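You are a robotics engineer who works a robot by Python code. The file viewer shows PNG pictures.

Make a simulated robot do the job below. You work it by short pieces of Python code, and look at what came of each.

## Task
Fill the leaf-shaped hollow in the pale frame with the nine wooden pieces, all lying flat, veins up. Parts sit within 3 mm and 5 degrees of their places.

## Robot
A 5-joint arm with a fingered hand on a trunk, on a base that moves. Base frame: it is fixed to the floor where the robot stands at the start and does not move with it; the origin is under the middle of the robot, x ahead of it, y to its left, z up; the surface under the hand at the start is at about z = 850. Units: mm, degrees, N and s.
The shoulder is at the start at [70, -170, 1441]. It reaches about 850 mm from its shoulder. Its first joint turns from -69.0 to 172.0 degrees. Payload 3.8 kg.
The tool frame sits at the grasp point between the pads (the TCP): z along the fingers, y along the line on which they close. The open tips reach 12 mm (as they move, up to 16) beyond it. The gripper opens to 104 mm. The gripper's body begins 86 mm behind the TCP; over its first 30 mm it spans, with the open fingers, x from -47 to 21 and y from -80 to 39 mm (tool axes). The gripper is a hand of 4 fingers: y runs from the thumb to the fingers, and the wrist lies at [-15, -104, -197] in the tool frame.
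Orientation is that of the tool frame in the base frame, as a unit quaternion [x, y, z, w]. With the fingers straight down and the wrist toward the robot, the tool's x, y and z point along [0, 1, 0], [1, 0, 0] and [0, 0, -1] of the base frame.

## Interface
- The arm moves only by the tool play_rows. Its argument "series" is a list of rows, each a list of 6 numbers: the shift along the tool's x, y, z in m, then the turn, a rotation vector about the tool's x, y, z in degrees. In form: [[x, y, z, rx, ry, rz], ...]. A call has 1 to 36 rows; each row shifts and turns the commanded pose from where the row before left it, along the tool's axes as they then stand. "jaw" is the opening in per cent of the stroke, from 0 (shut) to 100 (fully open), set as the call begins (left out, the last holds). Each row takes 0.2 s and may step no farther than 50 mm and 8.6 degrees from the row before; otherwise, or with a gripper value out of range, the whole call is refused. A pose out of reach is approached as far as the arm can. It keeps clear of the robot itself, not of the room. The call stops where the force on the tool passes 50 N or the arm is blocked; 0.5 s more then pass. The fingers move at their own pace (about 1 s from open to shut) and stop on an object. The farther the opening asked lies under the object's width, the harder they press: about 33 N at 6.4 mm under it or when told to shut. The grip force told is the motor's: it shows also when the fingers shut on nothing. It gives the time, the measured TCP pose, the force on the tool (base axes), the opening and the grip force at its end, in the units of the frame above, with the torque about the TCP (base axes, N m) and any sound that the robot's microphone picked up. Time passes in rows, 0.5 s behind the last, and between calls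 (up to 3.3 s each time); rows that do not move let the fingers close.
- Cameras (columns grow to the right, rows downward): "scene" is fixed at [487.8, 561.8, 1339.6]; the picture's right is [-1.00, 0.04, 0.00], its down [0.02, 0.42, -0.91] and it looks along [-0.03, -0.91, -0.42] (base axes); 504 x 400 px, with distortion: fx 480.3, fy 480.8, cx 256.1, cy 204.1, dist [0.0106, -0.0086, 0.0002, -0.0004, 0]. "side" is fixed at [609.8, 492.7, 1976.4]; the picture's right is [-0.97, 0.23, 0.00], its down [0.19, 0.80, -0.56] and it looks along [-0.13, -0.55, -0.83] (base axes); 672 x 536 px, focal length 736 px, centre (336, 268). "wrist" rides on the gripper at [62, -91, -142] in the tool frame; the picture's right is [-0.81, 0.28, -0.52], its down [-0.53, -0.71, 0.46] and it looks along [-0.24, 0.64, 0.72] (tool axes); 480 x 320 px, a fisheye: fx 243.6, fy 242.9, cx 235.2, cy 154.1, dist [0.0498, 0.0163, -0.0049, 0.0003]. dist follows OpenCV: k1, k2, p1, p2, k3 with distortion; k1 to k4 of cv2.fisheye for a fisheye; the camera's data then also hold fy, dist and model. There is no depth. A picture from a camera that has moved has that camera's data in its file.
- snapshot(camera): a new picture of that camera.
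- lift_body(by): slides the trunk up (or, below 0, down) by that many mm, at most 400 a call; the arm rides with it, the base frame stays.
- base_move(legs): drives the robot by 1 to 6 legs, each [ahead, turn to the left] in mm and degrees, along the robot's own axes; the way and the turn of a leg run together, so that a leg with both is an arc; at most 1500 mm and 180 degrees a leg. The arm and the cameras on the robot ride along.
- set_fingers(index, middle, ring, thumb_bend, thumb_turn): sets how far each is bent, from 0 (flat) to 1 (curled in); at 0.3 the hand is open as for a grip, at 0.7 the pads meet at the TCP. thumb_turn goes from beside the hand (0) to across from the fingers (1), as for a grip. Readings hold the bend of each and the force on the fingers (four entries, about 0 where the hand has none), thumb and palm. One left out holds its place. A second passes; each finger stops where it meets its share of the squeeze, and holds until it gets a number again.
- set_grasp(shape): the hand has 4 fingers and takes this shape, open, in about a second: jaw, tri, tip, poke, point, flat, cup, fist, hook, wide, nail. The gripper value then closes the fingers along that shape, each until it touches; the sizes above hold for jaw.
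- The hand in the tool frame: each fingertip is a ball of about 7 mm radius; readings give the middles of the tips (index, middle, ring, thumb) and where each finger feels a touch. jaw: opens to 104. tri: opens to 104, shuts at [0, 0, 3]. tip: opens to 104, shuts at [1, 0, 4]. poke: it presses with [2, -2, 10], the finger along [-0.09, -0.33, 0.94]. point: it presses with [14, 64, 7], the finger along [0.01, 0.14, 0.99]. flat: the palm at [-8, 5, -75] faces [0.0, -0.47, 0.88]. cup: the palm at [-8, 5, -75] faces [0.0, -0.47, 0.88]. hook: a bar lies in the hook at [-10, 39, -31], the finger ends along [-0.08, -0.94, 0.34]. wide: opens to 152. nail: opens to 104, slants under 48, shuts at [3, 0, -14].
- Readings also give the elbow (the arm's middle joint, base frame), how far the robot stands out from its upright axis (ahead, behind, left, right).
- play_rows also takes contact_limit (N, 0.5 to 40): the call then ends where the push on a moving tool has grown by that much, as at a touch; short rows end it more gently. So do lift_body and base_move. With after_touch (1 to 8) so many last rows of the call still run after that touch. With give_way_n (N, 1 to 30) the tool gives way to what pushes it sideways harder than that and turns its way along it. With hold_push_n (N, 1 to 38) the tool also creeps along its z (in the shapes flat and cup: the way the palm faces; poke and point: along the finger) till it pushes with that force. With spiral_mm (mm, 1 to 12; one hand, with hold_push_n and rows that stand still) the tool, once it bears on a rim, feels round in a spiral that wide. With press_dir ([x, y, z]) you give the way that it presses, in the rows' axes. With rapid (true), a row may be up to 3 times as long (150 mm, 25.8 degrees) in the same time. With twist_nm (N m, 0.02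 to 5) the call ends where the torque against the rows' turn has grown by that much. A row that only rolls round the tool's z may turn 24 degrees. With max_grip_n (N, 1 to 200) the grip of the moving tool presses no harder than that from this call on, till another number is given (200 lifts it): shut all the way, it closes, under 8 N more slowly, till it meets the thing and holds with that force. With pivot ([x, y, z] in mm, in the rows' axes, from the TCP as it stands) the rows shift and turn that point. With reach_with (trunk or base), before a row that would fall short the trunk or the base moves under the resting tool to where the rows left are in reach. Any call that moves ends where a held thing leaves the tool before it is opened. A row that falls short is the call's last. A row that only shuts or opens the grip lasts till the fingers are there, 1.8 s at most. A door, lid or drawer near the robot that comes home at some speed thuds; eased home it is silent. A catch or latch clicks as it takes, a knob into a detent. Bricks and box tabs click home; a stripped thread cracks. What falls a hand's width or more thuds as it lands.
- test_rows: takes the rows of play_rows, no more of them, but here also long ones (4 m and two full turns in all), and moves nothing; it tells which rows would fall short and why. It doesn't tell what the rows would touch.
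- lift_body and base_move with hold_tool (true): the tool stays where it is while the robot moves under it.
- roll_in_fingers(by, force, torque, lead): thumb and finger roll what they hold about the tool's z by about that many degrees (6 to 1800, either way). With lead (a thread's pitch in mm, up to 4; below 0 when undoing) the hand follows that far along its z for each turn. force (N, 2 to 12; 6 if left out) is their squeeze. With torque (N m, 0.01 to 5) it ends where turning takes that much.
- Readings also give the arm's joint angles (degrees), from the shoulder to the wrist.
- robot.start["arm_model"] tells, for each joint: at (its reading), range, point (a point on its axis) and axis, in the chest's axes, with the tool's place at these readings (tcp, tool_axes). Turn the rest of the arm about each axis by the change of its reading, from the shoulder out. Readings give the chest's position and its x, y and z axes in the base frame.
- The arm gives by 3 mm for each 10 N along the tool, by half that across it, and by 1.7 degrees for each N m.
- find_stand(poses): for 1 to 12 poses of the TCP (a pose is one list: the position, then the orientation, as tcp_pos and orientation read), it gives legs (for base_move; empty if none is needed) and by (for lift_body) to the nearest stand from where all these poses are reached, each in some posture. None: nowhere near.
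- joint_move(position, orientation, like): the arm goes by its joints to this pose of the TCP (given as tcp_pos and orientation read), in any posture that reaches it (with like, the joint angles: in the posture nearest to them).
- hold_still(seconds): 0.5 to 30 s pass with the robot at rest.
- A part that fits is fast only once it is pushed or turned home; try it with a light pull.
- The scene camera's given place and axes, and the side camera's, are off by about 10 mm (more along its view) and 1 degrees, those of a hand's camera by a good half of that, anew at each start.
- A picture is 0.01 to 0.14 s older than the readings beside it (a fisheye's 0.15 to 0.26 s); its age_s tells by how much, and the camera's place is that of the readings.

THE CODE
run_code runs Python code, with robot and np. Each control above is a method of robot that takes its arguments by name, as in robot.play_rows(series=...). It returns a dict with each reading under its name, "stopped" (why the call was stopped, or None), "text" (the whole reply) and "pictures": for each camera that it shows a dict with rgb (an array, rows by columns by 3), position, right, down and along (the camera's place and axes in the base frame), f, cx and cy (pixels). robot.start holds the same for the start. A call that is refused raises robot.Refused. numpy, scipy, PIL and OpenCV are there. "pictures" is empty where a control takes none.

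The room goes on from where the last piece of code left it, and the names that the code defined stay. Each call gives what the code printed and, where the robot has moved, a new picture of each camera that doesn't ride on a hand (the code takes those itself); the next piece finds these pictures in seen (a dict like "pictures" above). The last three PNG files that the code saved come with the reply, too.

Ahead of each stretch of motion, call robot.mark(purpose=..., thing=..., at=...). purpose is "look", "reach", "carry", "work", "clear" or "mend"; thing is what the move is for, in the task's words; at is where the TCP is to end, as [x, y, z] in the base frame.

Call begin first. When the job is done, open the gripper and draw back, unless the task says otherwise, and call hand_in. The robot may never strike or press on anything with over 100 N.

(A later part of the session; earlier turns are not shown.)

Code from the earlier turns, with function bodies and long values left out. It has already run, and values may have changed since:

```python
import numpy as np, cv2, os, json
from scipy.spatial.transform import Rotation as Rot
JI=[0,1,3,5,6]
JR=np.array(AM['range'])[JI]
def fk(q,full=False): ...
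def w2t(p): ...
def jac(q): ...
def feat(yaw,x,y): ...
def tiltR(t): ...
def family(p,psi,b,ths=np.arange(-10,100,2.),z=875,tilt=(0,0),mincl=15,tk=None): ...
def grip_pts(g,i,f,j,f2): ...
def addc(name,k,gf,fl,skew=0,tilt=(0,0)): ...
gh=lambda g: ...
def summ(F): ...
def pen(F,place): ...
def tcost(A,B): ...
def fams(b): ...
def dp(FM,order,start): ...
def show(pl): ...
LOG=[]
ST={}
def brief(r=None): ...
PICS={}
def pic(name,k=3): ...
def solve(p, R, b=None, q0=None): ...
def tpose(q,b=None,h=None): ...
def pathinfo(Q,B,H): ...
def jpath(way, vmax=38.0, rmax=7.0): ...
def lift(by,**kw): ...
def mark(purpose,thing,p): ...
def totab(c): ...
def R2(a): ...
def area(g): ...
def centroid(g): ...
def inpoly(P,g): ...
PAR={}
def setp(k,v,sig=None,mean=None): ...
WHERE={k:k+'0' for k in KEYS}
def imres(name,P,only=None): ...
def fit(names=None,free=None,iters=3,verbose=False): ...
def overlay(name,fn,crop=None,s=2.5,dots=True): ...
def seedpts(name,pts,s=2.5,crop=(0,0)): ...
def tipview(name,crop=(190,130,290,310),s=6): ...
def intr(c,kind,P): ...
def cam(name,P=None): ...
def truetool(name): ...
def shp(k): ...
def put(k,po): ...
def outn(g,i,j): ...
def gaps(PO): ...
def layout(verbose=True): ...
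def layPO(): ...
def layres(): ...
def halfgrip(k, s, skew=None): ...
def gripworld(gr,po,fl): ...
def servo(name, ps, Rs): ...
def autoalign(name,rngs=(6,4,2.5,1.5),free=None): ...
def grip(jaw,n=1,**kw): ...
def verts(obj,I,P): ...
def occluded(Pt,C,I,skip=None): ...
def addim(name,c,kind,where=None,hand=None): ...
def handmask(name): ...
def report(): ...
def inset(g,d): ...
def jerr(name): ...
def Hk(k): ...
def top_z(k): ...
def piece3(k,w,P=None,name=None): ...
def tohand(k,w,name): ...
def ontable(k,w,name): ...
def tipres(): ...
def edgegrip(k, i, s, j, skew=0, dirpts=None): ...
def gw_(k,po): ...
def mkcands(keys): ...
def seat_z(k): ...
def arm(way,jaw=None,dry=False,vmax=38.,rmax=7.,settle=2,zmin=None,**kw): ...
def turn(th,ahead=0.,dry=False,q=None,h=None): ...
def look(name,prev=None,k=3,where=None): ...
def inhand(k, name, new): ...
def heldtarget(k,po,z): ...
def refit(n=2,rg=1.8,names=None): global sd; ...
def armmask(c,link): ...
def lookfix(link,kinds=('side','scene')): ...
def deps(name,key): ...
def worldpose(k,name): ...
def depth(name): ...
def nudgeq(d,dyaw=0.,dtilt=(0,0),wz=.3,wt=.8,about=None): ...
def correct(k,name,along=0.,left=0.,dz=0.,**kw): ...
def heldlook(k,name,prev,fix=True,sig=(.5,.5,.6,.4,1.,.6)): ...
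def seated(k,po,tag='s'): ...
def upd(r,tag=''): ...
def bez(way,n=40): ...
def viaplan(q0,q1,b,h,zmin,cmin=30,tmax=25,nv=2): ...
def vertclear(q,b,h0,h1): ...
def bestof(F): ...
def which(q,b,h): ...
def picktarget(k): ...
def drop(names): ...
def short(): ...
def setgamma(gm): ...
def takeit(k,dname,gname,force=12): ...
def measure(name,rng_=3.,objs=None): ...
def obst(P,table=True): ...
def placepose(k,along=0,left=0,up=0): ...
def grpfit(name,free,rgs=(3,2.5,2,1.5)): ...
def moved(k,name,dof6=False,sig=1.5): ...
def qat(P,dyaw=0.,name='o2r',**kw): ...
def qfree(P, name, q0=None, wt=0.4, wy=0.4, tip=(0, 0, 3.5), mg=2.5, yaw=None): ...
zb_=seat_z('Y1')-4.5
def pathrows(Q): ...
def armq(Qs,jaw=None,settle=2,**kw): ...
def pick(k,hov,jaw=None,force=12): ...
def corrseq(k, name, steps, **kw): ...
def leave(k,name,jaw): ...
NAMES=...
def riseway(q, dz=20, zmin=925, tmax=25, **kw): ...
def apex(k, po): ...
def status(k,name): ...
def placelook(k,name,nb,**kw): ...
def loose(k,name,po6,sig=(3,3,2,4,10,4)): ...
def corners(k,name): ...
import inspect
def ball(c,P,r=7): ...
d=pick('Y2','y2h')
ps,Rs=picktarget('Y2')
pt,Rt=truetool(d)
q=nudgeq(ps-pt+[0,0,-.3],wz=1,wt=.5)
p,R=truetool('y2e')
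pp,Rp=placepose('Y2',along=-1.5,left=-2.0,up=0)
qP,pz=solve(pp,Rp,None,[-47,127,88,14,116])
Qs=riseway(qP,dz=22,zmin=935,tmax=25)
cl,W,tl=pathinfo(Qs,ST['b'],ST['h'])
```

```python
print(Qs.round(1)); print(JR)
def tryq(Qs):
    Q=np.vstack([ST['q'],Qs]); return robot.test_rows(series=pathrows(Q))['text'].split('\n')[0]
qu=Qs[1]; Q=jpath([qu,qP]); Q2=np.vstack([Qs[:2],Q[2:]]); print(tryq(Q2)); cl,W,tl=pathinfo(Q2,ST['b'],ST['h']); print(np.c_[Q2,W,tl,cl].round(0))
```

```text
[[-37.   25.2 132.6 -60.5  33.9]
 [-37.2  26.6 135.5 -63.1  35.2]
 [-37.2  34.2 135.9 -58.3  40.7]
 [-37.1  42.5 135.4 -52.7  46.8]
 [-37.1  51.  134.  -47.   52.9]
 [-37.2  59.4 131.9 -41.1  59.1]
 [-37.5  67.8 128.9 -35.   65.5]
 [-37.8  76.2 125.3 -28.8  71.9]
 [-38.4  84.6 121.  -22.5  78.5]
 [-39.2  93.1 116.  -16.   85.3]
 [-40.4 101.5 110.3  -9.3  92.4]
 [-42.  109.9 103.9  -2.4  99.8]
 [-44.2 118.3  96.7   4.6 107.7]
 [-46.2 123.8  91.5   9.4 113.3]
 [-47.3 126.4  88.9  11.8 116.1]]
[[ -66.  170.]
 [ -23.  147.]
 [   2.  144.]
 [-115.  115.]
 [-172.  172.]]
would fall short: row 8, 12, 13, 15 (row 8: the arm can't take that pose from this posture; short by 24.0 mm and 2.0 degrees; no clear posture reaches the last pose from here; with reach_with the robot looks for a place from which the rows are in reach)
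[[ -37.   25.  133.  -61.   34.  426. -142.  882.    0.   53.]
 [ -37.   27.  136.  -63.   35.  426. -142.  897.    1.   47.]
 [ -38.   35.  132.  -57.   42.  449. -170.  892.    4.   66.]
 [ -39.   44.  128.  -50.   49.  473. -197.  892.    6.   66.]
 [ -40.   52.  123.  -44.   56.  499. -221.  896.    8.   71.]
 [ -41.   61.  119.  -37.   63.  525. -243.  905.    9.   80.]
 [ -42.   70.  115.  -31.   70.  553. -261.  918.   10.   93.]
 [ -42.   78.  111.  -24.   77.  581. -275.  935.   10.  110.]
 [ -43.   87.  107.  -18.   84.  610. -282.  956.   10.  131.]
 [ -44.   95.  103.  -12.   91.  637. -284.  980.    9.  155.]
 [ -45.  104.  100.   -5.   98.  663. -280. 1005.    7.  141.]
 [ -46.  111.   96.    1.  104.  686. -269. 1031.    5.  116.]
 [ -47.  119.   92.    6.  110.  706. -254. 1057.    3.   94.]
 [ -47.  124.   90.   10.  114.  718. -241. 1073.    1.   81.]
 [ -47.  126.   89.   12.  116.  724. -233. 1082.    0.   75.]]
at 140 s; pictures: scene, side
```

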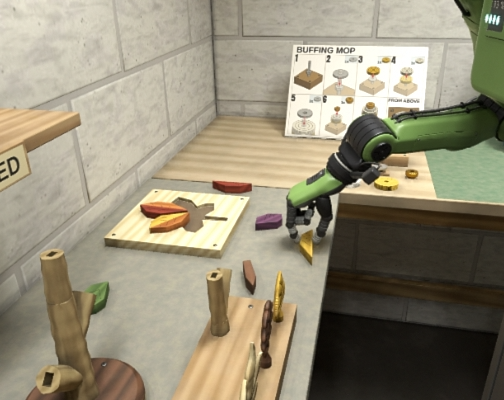

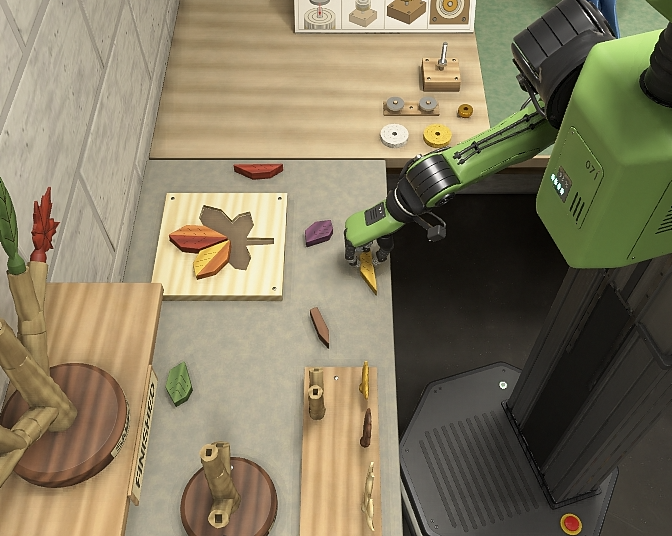

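```python
def tryq(Qs):
    Q=np.vstack([ST['q'],Qs]); return robot.test_rows(series=pathrows(Q))['text'].split('\n')[0]
Qf=np.linspace(qu,qP,34); print(tryq(np.vstack([qu,Qf[1:]]))); print(Qf[[14,15,16,17,18,19,20,21]].round(0))
for nm,qe in dict(a=[-47,126,89,12,90],b=[-47,126,89,12,70],c=[-47,100,89,12,116],d=[-47,126,70,30,116],e=[-47,61,47,24,81],f=[-53,102,82,8,101],g=[-45,80,110,-24,50],h=[-45,60,110,-24,85]).items():
    print(nm,qe,tryq(np.linspace(ST['q'],np.array(qe,float),25)[1:]))
```

```text
would fall short: row 20, 32 (row 20: the arm can't take that pose from this posture; short by 13.0 mm and 1.0 degrees; no clear posture reaches the last pose from here; with reach_with the robot looks for a place from which the rows are in reach)
[[-41.  69. 116. -31.  70.]
 [-42.  72. 114. -29.  72.]
 [-42.  75. 113. -27.  74.]
 [-42.  78. 112. -25.  77.]
 [-43.  81. 110. -22.  79.]
 [-43.  84. 109. -20.  82.]
 [-43.  87. 107. -18.  84.]
 [-44.  90. 106. -15.  87.]]
a [-47, 126, 89, 12, 90] would fall short: row 13, 23 (row 13: the arm can't take that pose from this posture; short by 19.0 mm and 2.0 degrees; no clear posture reaches the last pose from here; it does with the tool turned by [-12.0, -9.0, 1.0] degrees about the base axes; with reach_with the robot looks for a place from which the rows are in reach)
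b [-47, 126, 89, 12, 70] would fall short: row 12, 24 (row 12: the arm can't take that pose from this posture; short by 19.0 mm and 3.0 degrees; no clear posture reaches the last pose from here; with reach_with the robot looks for a place from which the rows are in reach)
c [-47, 100, 89, 12, 116] would fall short: row 15, 24 (row 15: the arm can't take that pose from this posture; short by 13.0 mm and 1.0 degrees; no clear posture reaches the last pose from here; with reach_with the robot looks for a place from which the rows are in reach)
d [-47, 126, 70, 30, 116] would fall short: row 11, 17, 19, 21, 23, 24 (row 11: the arm can't take that pose from this posture; short by 12.0 mm and 1.0 degrees; no clear posture reaches the last pose from here; with reach_with the robot looks for a place from which the rows are in reach)
e [-47, 61, 47, 24, 81] every row is in reach
f [-53, 102, 82, 8, 101] would fall short: row 14 (row 14: the arm can't take that pose from this posture; short by 8.0 mm and 1.0 degrees; no clear posture reaches the last pose from here; with reach_with the robot looks for a place from which the rows are in reach)
g [-45, 80, 110, -24, 50] every row is in reach
h [-45, 60, 110, -24, 85] every row is in reach
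at 140 s; pictures: scene, side
```

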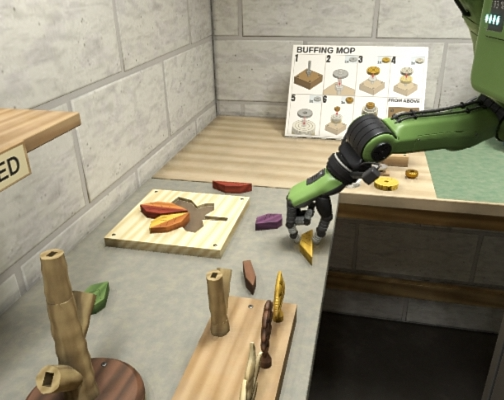

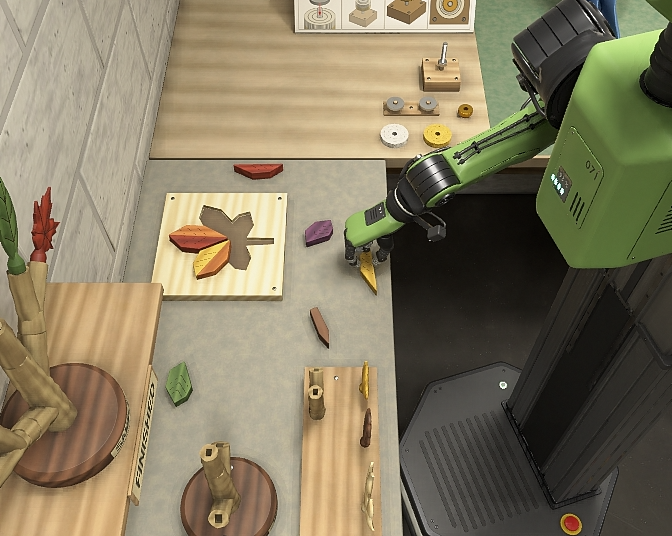

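```python
print(ST['q'].round(2),ST['qm'])
qm_=np.mean([np.array(r['joint angles'],float)[JI] for t,r in LOG[-2:]],0)
def tryfrom(q0,Qs): return robot.test_rows(series=pathrows(np.vstack([q0,Qs])))['text'].split('\n')[0][:150]
for a in (0,.5,1,1.5,2):
    q0=ST['q']+(qm_-ST['q'])*a; w=np.linspace(1,0,len(Qs)+1)[1:,None]; print(a,q0.round(1),tryfrom(q0,Qs+w*(q0-ST['q'])))
# FK against the logged readings
D_=[]
for t,r in LOG:
    q=np.array(r['joint angles'],float)[JI]; ax=np.array(r['chest axes'],float); ch=np.array(r['chest position'],float); h=1487.6-r['trunk travel left (down, up)'][1]
    p,R=fk(q); Rm=Rot.from_quat(r['orientation']).as_matrix()
    D_.append(np.r_[q,ax@(np.array(r['tcp_pos'])-ch)-p,Rot.from_matrix(ax@Rm@R.T).as_rotvec(degrees=True)])
D_=np.array(D_); print(D_[::3].round(1))
```

```text
[-36.88  24.51 131.29 -59.39  33.37] [-36.4  23.5 130.2 -59.2  32.9]
0 [-36.9  24.5 131.3 -59.4  33.4] would fall short: row 9, 11, 12, 13, 14 (row 9: the arm can't take that pose from this posture; short by 26.0 mm and 3.0 degrees; no clear posture rea
0.5 [-36.6  24.  130.7 -59.3  33.1] every row is in reach
1 [-36.3  23.5 130.2 -59.2  32.9] every row is in reach
1.5 [-36.1  23.  129.7 -59.1  32.7] would fall short: row 6, 11, 13 (row 6: the arm can't take that pose from this posture; short by 9.0 mm and 2.0 degrees; no clear posture reaches the 
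2 [-35.8  22.5 129.1 -59.   32.4] would fall short: row 5, 11, 12, 13, 15 (row 5: the arm can't take that pose from this posture; short by 10.0 mm and 2.0 degrees; no clear posture rea
[[-53.   86.6  97.3  -7.3  86.6   1.   -0.5  -1.6  -0.1   0.1  -0. ]
 [-23.6  40.7 111.4 -86.6  96.5   0.3  -0.2  -0.5   0.    0.   -0.1]
 [-25.8  41.3 112.5 -82.3  93.    0.6  -0.1  -2.5   0.    0.   -0. ]
 [-25.8  41.4 112.6 -82.4  93.1   1.    1.   -1.6  -0.1  -0.1   0.1]
 [  5.9  32.7  85.5 -73.3  60.9   0.3  -0.1  -0.5   0.2  -0.1  -0. ]
 [  6.4  32.6  85.1 -73.3  60.7   0.2   1.5  -1.    0.   -0.    0. ]
 [-56.2 137.4 120.2 -34.6 138.1   0.4   1.5  -0.6   0.   -0.1  -0. ]
 [-56.7 137.5 120.4 -35.6 138.1   0.   -1.1  -0.6   0.1   0.1   0.1]
 [-56.4 137.2 120.6 -35.5 137.8  -1.7   1.5  -0.8  -0.   -0.1  -0.1]
 [-62.7 137.8  56.6  86.9  31.   -0.1  -0.3  -2.   -0.1  -0.1  -0.1]
 [-63.2 128.4  50.9  97.4  26.3  -0.2   0.2  -1.3   0.2   0.    0.1]
 [-43.2 125.1  80.   35.1  98.6  -0.2   0.7  -0.6   0.1  -0.1   0. ]
 [-43.4 125.   80.2  34.9  98.4  -0.5  -1.8  -0.4   0.1  -0.1  -0.1]
 [ 19.9  37.7  59.1 -97.9 109.7   0.4  -1.1   0.6   0.1  -0.1   0.1]
 [ 21.1  37.6  56.7 -97.3 110.4  -0.5   0.1   1.4   0.1  -0.1  -0.1]
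 [-45.4 124.  101.9  27.9  74.8  -0.3   0.1   0.    0.   -0.1   0.1]
 [-46.  124.4 102.4  27.3  75.1  -0.2  -1.3  -0.    0.    0.2   0. ]
 [-54.2 109.3  61.2  57.3  70.1   0.2   0.9   0.1   0.    0.    0. ]
 [-53.2 109.1  59.6  60.5  71.8   0.6  -1.5   1.1  -0.1   0.1   0.1]
 [-53.5 108.7  54.9  63.5  70.1   0.7  -0.4   0.1  -0.    0.    0. ]
 [-50.5 108.1  50.8  75.8  76.    1.4   1.    0.4   0.   -0.    0. ]
 [-51.6 106.9  62.4  76.7  73.8  -0.5   0.5   0.    0.    0.1   0. ]
 [-36.   23.3 131.2 -60.5  32.6  -0.6   0.2   1.7  -0.    0.    0. ]
 [-36.3  23.5 130.2 -59.2  32.9   0.4   0.8  -0.3  -0.    0.1   0. ]]
at 140 s; pictures: scene, side
```

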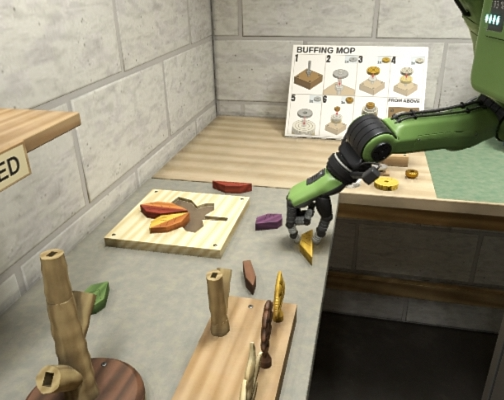

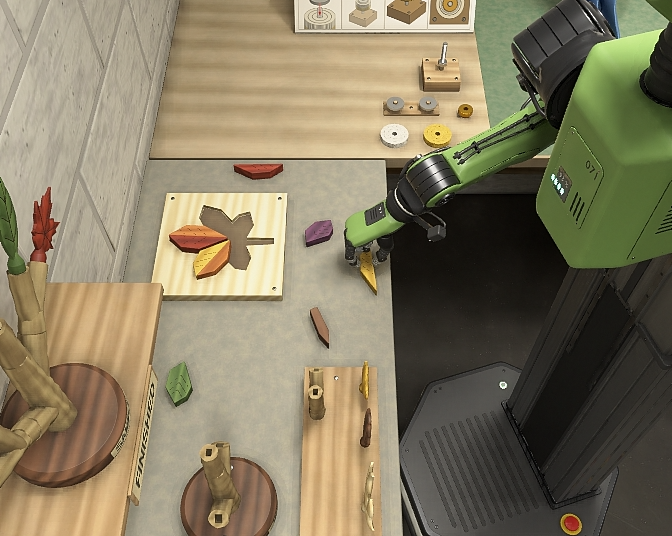

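```python
def resync(a=.75):
    ST['q']=ST['q']+(ST['qm']-ST['q'])*a; print('resync',ST['q'].round(2))
resync()
Qs=riseway(qP,dz=22,zmin=935,tmax=25)
mark('carry',NAMES['Y2'],pp)
armq(Qs,settle=1); print(ST['qm']-ST['q']); heldlook('Y2','y2c',None,fix=False)
po,zb_=worldpose('Y2','y2c'); p,R=truetool('y2c'); print(p,zb_)
overlay('y2c','a.png')
```

```text
resync [-36.52  23.75 130.47 -59.25  33.02]
nudge [-0.  0. 22.] [-0.36 -0.47 -0.  ] dq [-0.36  2.04  4.28 -3.78  1.74]
  via: clear 48 z 893..1082 tilt 17 length 368 (direct 364) rows 14
  rise way 15 rows, clear 48 [[426.0, -141.0, 877.0], [426.0, -141.0, 893.0], [454.0, -148.0, 914.0], [481.0, -153.0, 935.0], [505.0, -158.0, 952.0]] [ 724. -233. 1082.]
armq: 16 rows, clearance 44
t 143.1 stop None | tcp(t) [ 724.7 -233.1 1081.7] yaw 32.18 tilt [-0.46  0.34] | q [-47.  126.3  89.1  11.7 115.8] h 1356.6 b [72.43  3.92 18.3 ] | F [0.5, -0.9, -0.2] gap 19.4 grip 11.9
   mean force None touch [[0.8, 10.7, 3.4], None, None, [0.1, -12.2, 2.1]]
[ 0.25 -0.1   0.19 -0.07 -0.28]
y2c n 378 med px 0.10 e [-3.55 -0.16 -2.38  0.05 -0.36  0.34]
in hand [ -2.14   7.08 -87.71  -0.72   0.1   -0.74] sd [0.2  0.16 0.28 0.32 0.37 0.51]
Y2 off place: along -2.70 left -3.49 turn -0.07 | underside over rim [186.4 187.2 187.5 187.4]
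   wall {1: [4.5, 4.5], 2: [5.1, 5.3]} neighbours {('O1', 'Y2'): [5.6, 4.4]}
   apex 0.8
[ 721.28 -232.84 1079.43] [186.39 187.25 187.54 187.42]
at 143 s; pictures: scene, side, a.png
```

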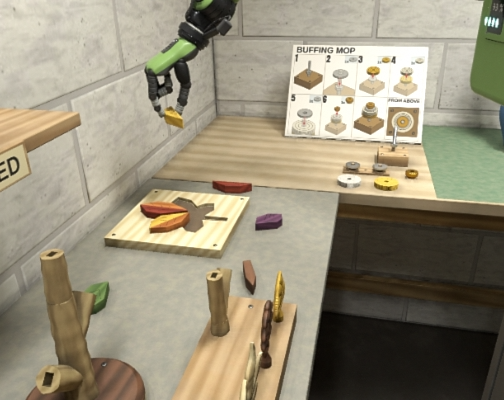

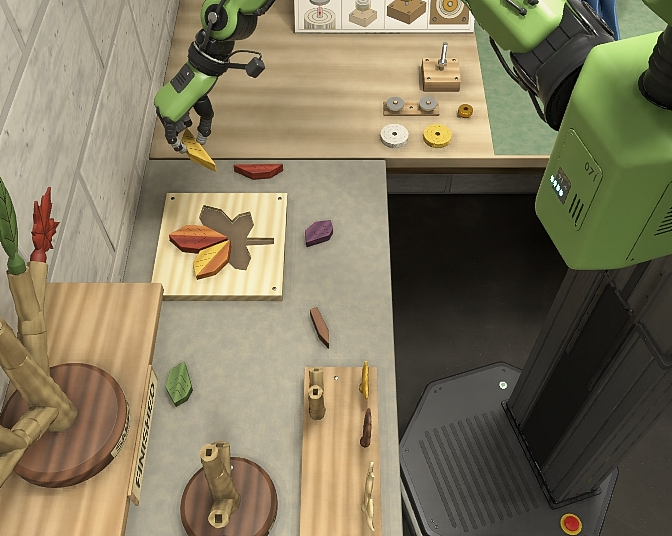

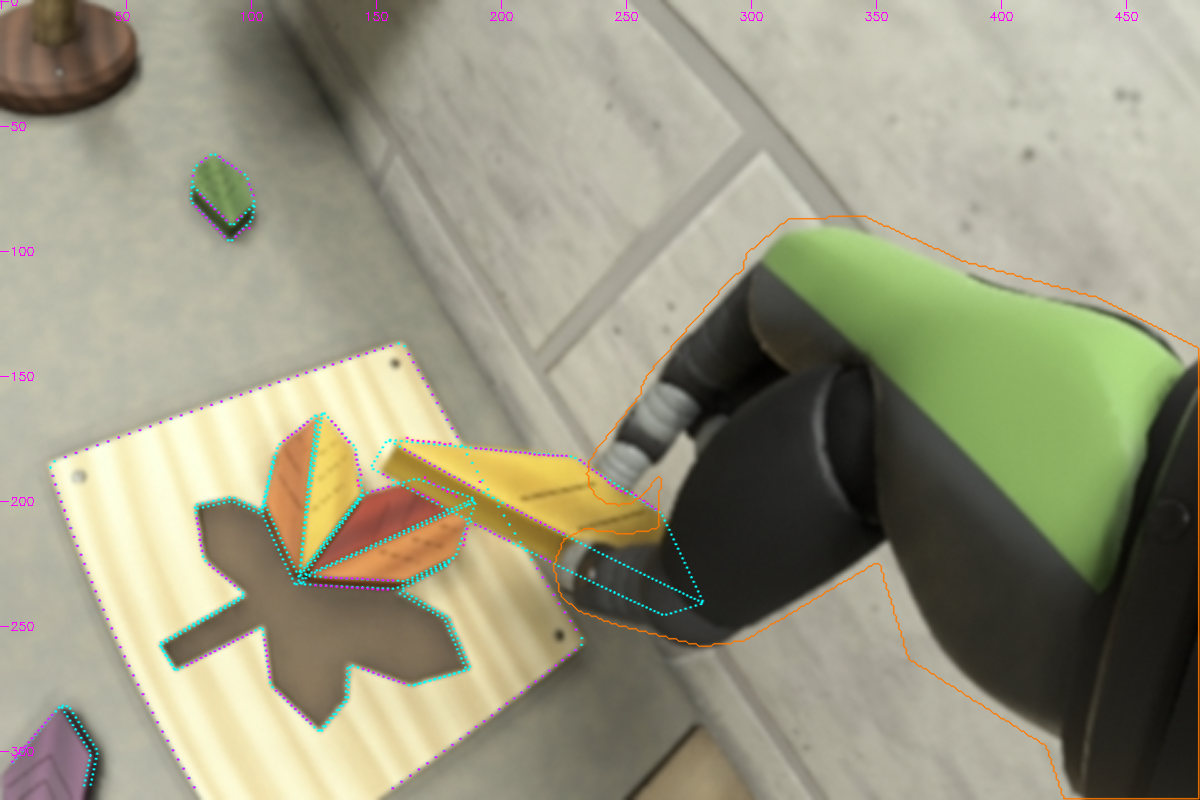

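```python
lift(-181.5); placelook('Y2','y2p1',['O1','R2'])
overlay('y2p1','a.png',(90,100,330,300),5); overlay('y2p1_side','b.png',(150,170,290,290),8); overlay('y2p1_scene','c.png',(120,160,240,250),9); corners('Y2','y2p1')
```

```text
t 145.5 stop None | tcp(t) [ 724.3 -234.   898.7] yaw 32.27 tilt [-0.56  0.4 ] | q [-46.8 126.2  89.1  11.7 115.7] h 1174.6 b [72.51  3.88 18.3 ] | F [0.5, -0.2, -0.3] gap 19.4 grip 11.7
y2p1 n 511 med px 0.14 e [-1.35  0.59  5.41 -0.46 -0.04 -0.1 ]
in hand [ -1.39   6.99 -88.07  -2.15   0.32  -1.53] sd [0.11 0.14 0.18 0.17 0.33 0.32]
Y2 off place: along -0.75 left -1.18 turn -0.78 | underside over rim [ 9.2 10.8 11.7 12.1]
   wall {1: [2.0, 2.4], 2: [2.2, 2.8]} neighbours {('O1', 'Y2'): [3.7, 3.1]}
   apex 1.0
--
O1 off place: along 0.40 left 1.20 turn -1.89 | underside over rim [-7.5 -7.5 -7.5 -7.5]
   wall {1: [2.7, 1.5], 2: [1.2, -0.1]} neighbours {('O1', 'R2'): [-0.4, 1.5]}
   apex 2.1
R2 off place: along -0.07 left 0.30 turn -0.95 | underside over rim [-7.5 -7.5 -7.5 -7.5]
   wall {1: [0.4, 1.1], 2: [0.8, 1.5]} neighbours {('O1', 'R2'): [-0.4, 1.5], ('R2', 'Y1'): [2.7, 1.6]}
   apex 1.5
Y2 off place: along -0.71 left -1.19 turn -0.80 | underside over rim [ 9.2 10.8 11.7 12. ]
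   wall {1: [2.0, 2.4], 2: [2.2, 2.8]} neighbours {('O1', 'Y2'): [4.4, 3.4]}
   apex 1.0
Y2 top (along,left,z) [[-1.2, -0.6, 29.1], [-0.9, -1.3, 30.7], [-1.0, -1.7, 31.6], [-1.3, -2.0, 31.9]] 
   bottom [[-0.7, -0.3, 9.2], [-0.4, -1.0, 10.8], [-0.4, -1.5, 11.7], [-0.7, -1.8, 12.0]]
at 146 s; pictures: scene, side, a.png, b.png, c.png
```

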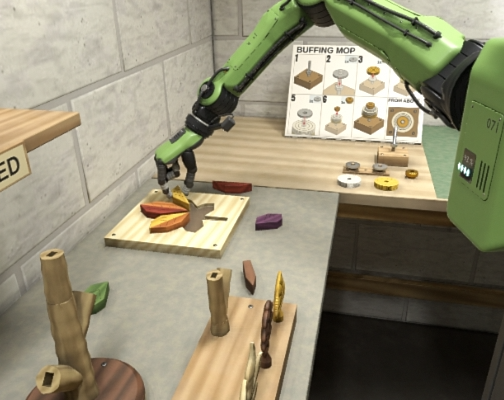

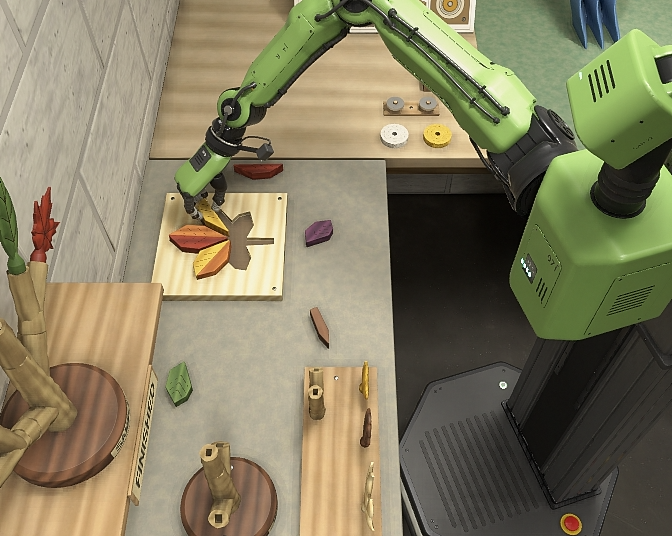

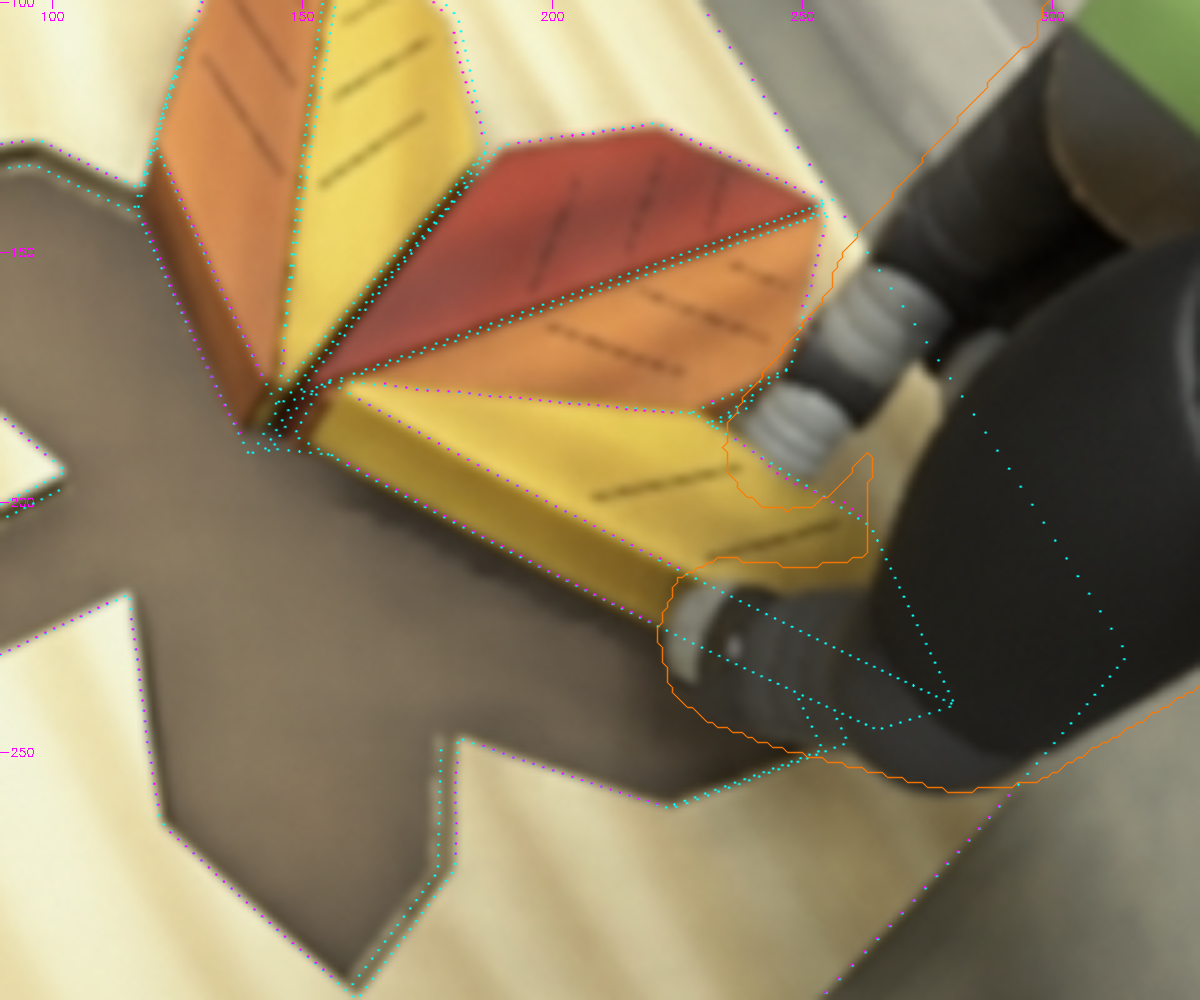

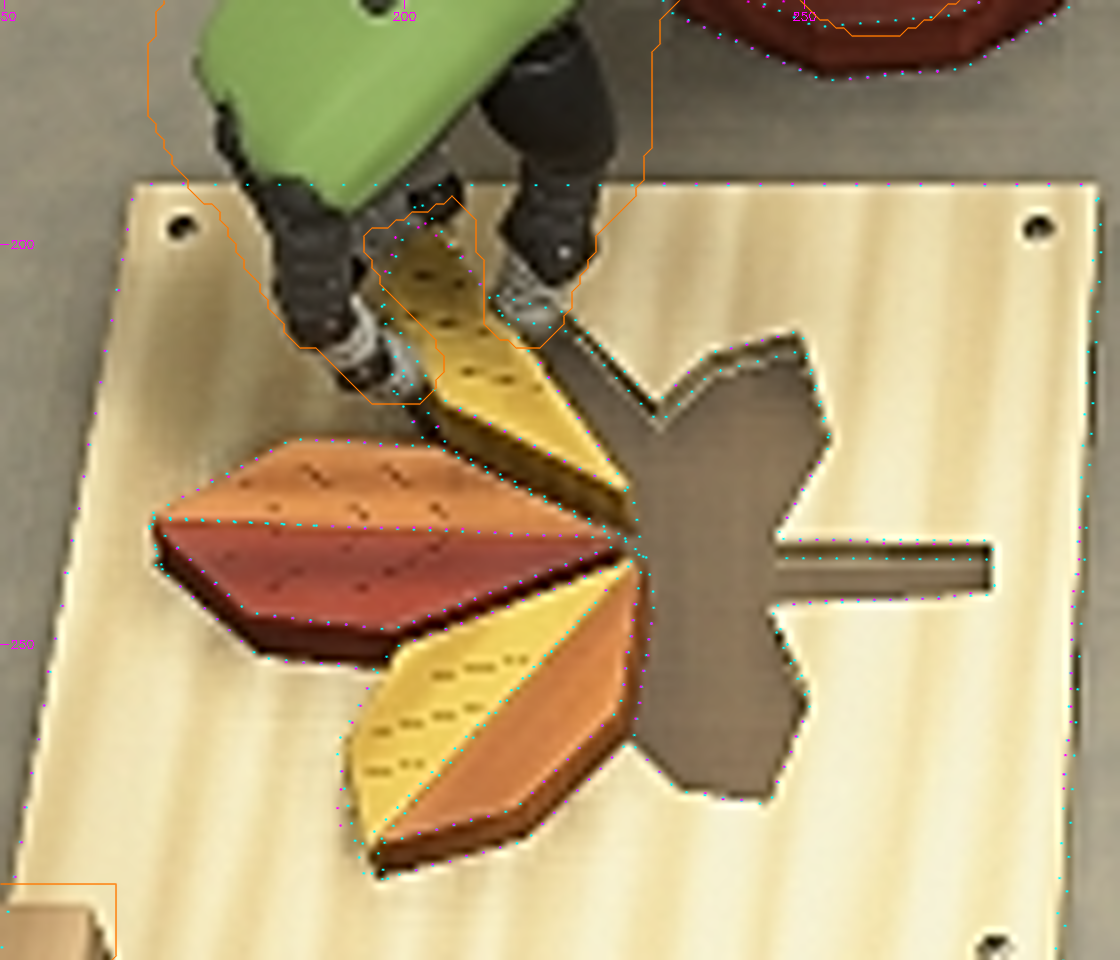

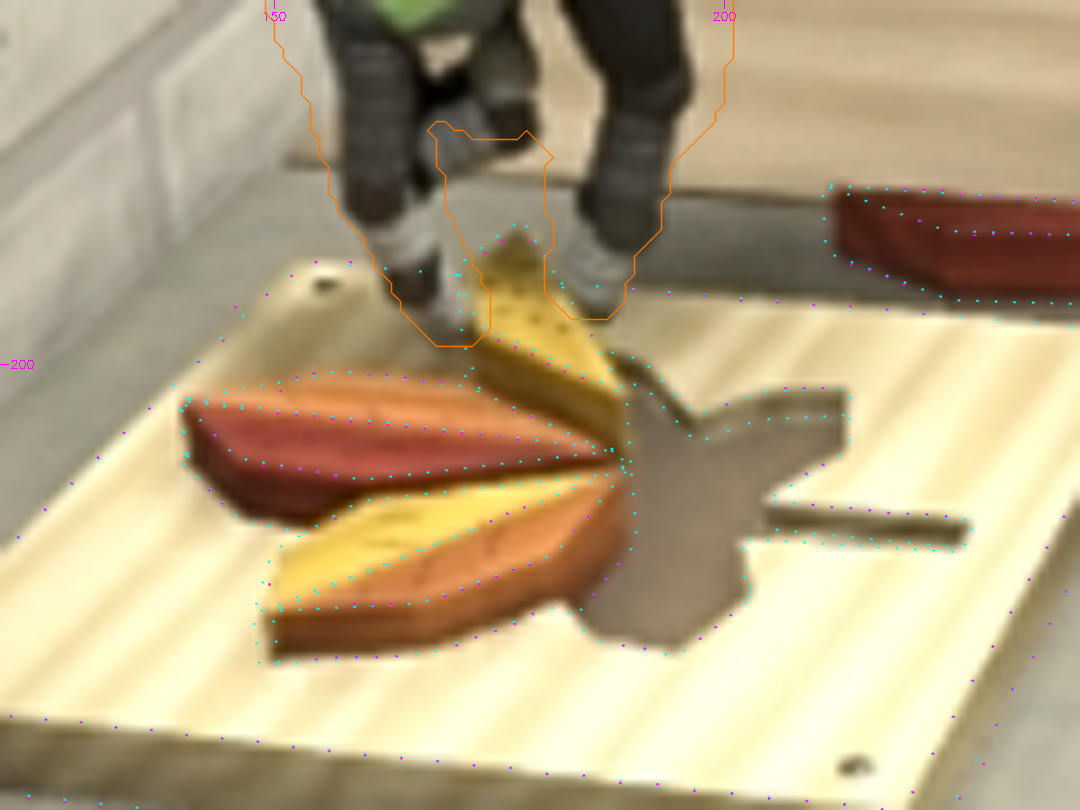

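```python
WHERE['Y2']='y2c_h'
for k in ('O1','R2'): WHERE[k]=k+'_y2a_s'
drop(['y2p1'])
placelook('Y2','y2p2',['O1','R2']); print(PICS['y2p2']['age_s'],PICS['y2p2']['sd'],w2t(PICS['y2p2']['r']['tcp_pos']),PICS['y2p2']['r']['clock'])
overlay('y2p2','a.png',(90,100,330,300),5); overlay('y2p2_side','b.png',(150,170,290,290),8); overlay('y2p2_scene','c.png',(120,160,240,250),9); corners('Y2','y2p2')
```

```text
y2p2 n 511 med px 0.14 e [-1.36  0.61  5.43 -0.49 -0.06 -0.1 ]
in hand [ -1.39   7.03 -88.04  -2.14   0.33  -1.54] sd [0.11 0.14 0.18 0.17 0.33 0.31]
Y2 off place: along -0.80 left -1.17 turn -0.75 | underside over rim [ 9.2 10.9 11.8 12.2]
   wall {1: [2.0, 2.4], 2: [2.2, 2.8]} neighbours {('O1', 'Y2'): [3.7, 3.1]}
   apex 1.1
--
O1 off place: along 0.49 left 1.18 turn -1.77 | underside over rim [-7.5 -7.5 -7.5 -7.5]
   wall {1: [2.7, 1.5], 2: [1.1, -0.1]} neighbours {('O1', 'R2'): [-0.3, 1.4]}
   apex 2.0
R2 off place: along -0.10 left 0.29 turn -0.96 | underside over rim [-7.5 -7.5 -7.5 -7.5]
   wall {1: [0.4, 1.1], 2: [0.9, 1.5]} neighbours {('O1', 'R2'): [-0.3, 1.4], ('R2', 'Y1'): [2.6, 1.6]}
   apex 1.6
Y2 off place: along -0.76 left -1.18 turn -0.77 | underside over rim [ 9.2 10.8 11.7 12. ]
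   wall {1: [2.0, 2.4], 2: [2.2, 2.8]} neighbours {('O1', 'Y2'): [4.3, 3.4]}
   apex 1.0
0.21 7.378988250554763 [ 724.33 -233.97  898.7 ] 145.5
Y2 top (along,left,z) [[-1.3, -0.6, 29.1], [-1.0, -1.3, 30.8], [-1.0, -1.7, 31.7], [-1.3, -2.0, 32.0]] 
   bottom [[-0.7, -0.4, 9.2], [-0.4, -1.0, 10.8], [-0.5, -1.5, 11.7], [-0.8, -1.7, 12.0]]
at 146 s; pictures: a.png, b.png, c.png
```

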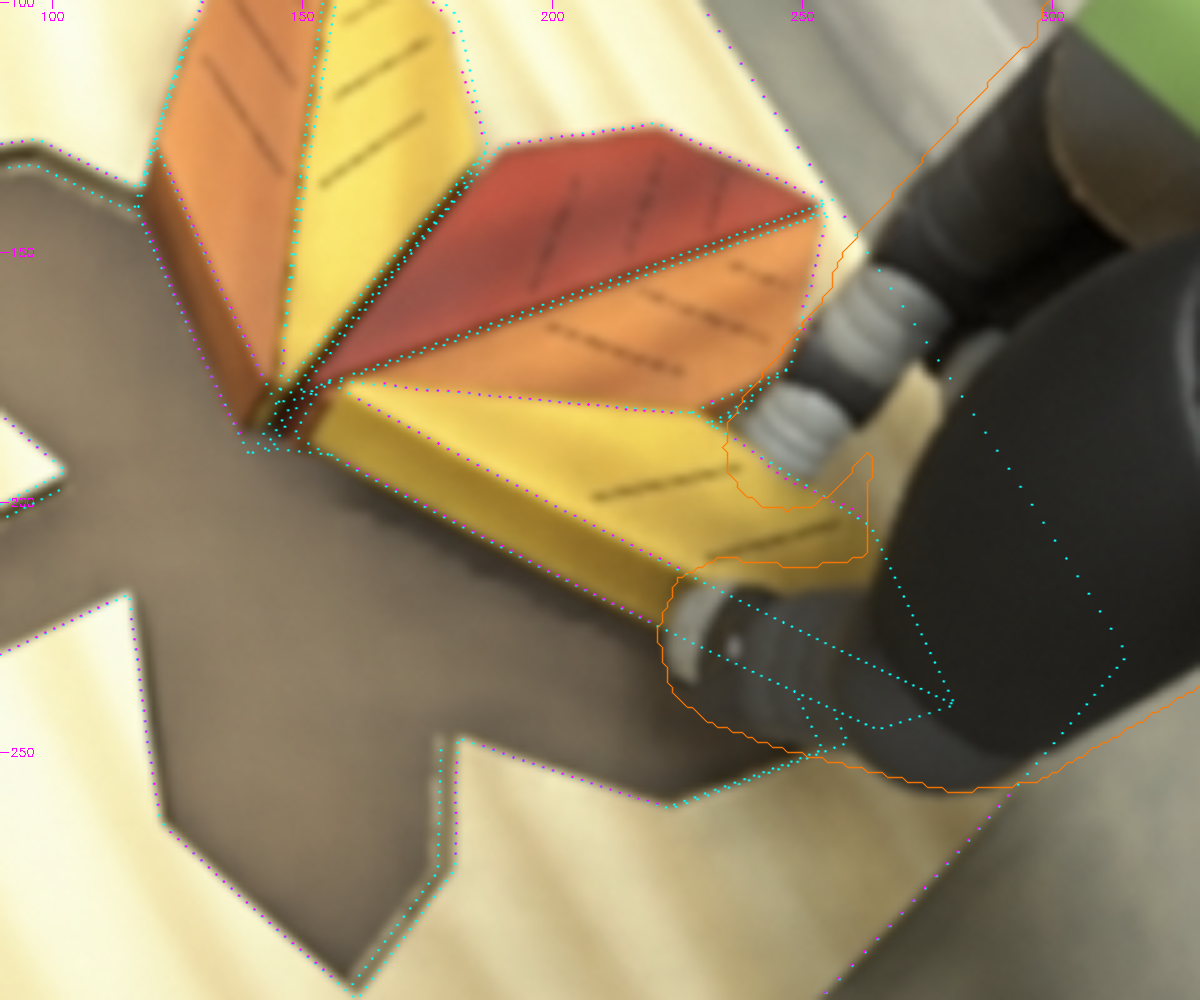

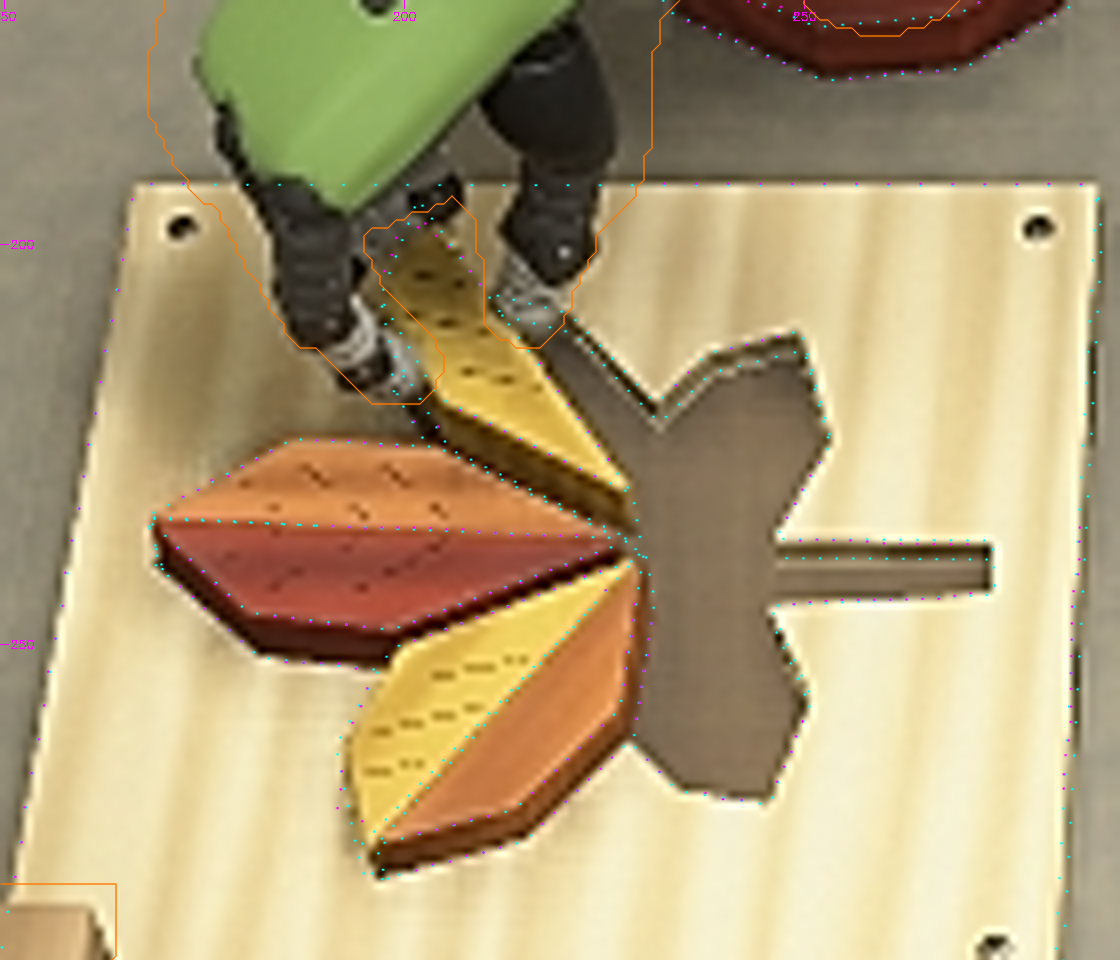

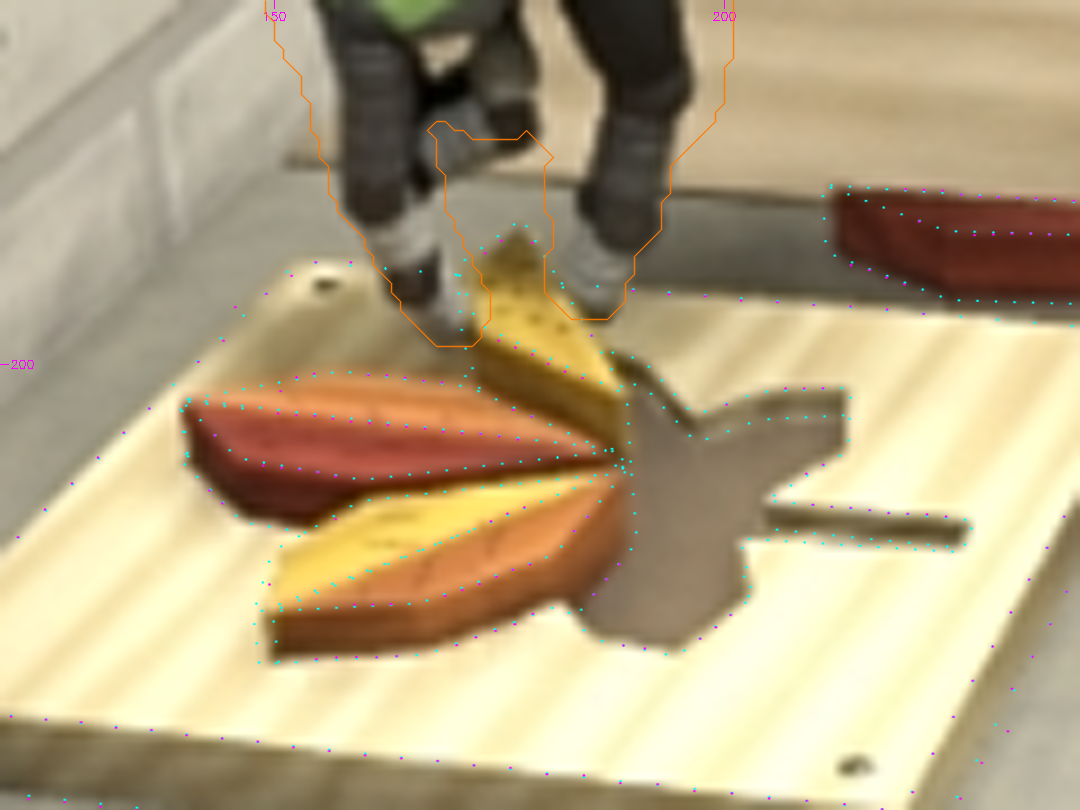

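```python
PAR['po_'+WHERE['Y2']]=PAR['po_y2c_h'].copy(); WHERE['Y2']='y2c_h'; drop(['y2p2'])
lift(-11.5,contact_limit=3)
placelook('Y2','y2p3',['O1']); corners('Y2','y2p3')
overlay('y2p3','a.png',(90,100,330,300),5); overlay('y2p3_side','b.png',(150,170,290,290),8); overlay('y2p3_scene','c.png',(120,160,240,250),9)
```

```text
t 146.7 stop None | tcp(t) [ 722.7 -232.6  889.2] yaw 32.18 tilt [-0.44  0.18] | q [-47.1 126.2  89.2  11.3 115.6] h 1163.6 b [72.52  3.92 18.3 ] | F [0.6, -0.3, 0.6] gap 19.4 grip 11.7
y2p3 n 593 med px 0.14 e [ 1.03  0.11  0.88 -0.09 -0.14  0.08]
in hand [ -2.41   7.   -87.82  -0.48   0.97  -0.21] sd [0.13 0.14 0.2  0.21 0.33 0.36]
Y2 off place: along -0.74 left -1.57 turn -0.46 | underside over rim [-2.6 -1.9 -1.8 -2.3]
   wall {1: [2.4, 2.7], 2: [2.4, 2.8]} neighbours {('O1', 'Y2'): [5.0, 3.7]}
   apex 0.9
--
O1 off place: along 0.81 left 1.12 turn -1.11 | underside over rim [-7.5 -7.5 -7.5 -7.5]
   wall {1: [2.5, 1.7], 2: [1.0, 0.2]} neighbours {('O1', 'R2'): [0.5, 0.9]}
   apex 1.5
Y2 off place: along -0.70 left -1.60 turn -0.49 | underside over rim [-2.7 -1.9 -1.9 -2.4]
   wall {1: [2.4, 2.7], 2: [2.4, 2.8]} neighbours {('O1', 'Y2'): [4.4, 3.8]}
   apex 0.8
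Y2 top (along,left,z) [[-0.8, -1.5, 17.3], [-0.6, -1.9, 18.1], [-0.6, -2.2, 18.1], [-0.8, -2.4, 17.6]] 
   bottom [[-0.8, -1.0, -2.7], [-0.6, -1.4, -1.9], [-0.6, -1.7, -1.9], [-0.8, -1.9, -2.4]]
at 147 s; pictures: scene, side, a.png, b.png, c.png
```

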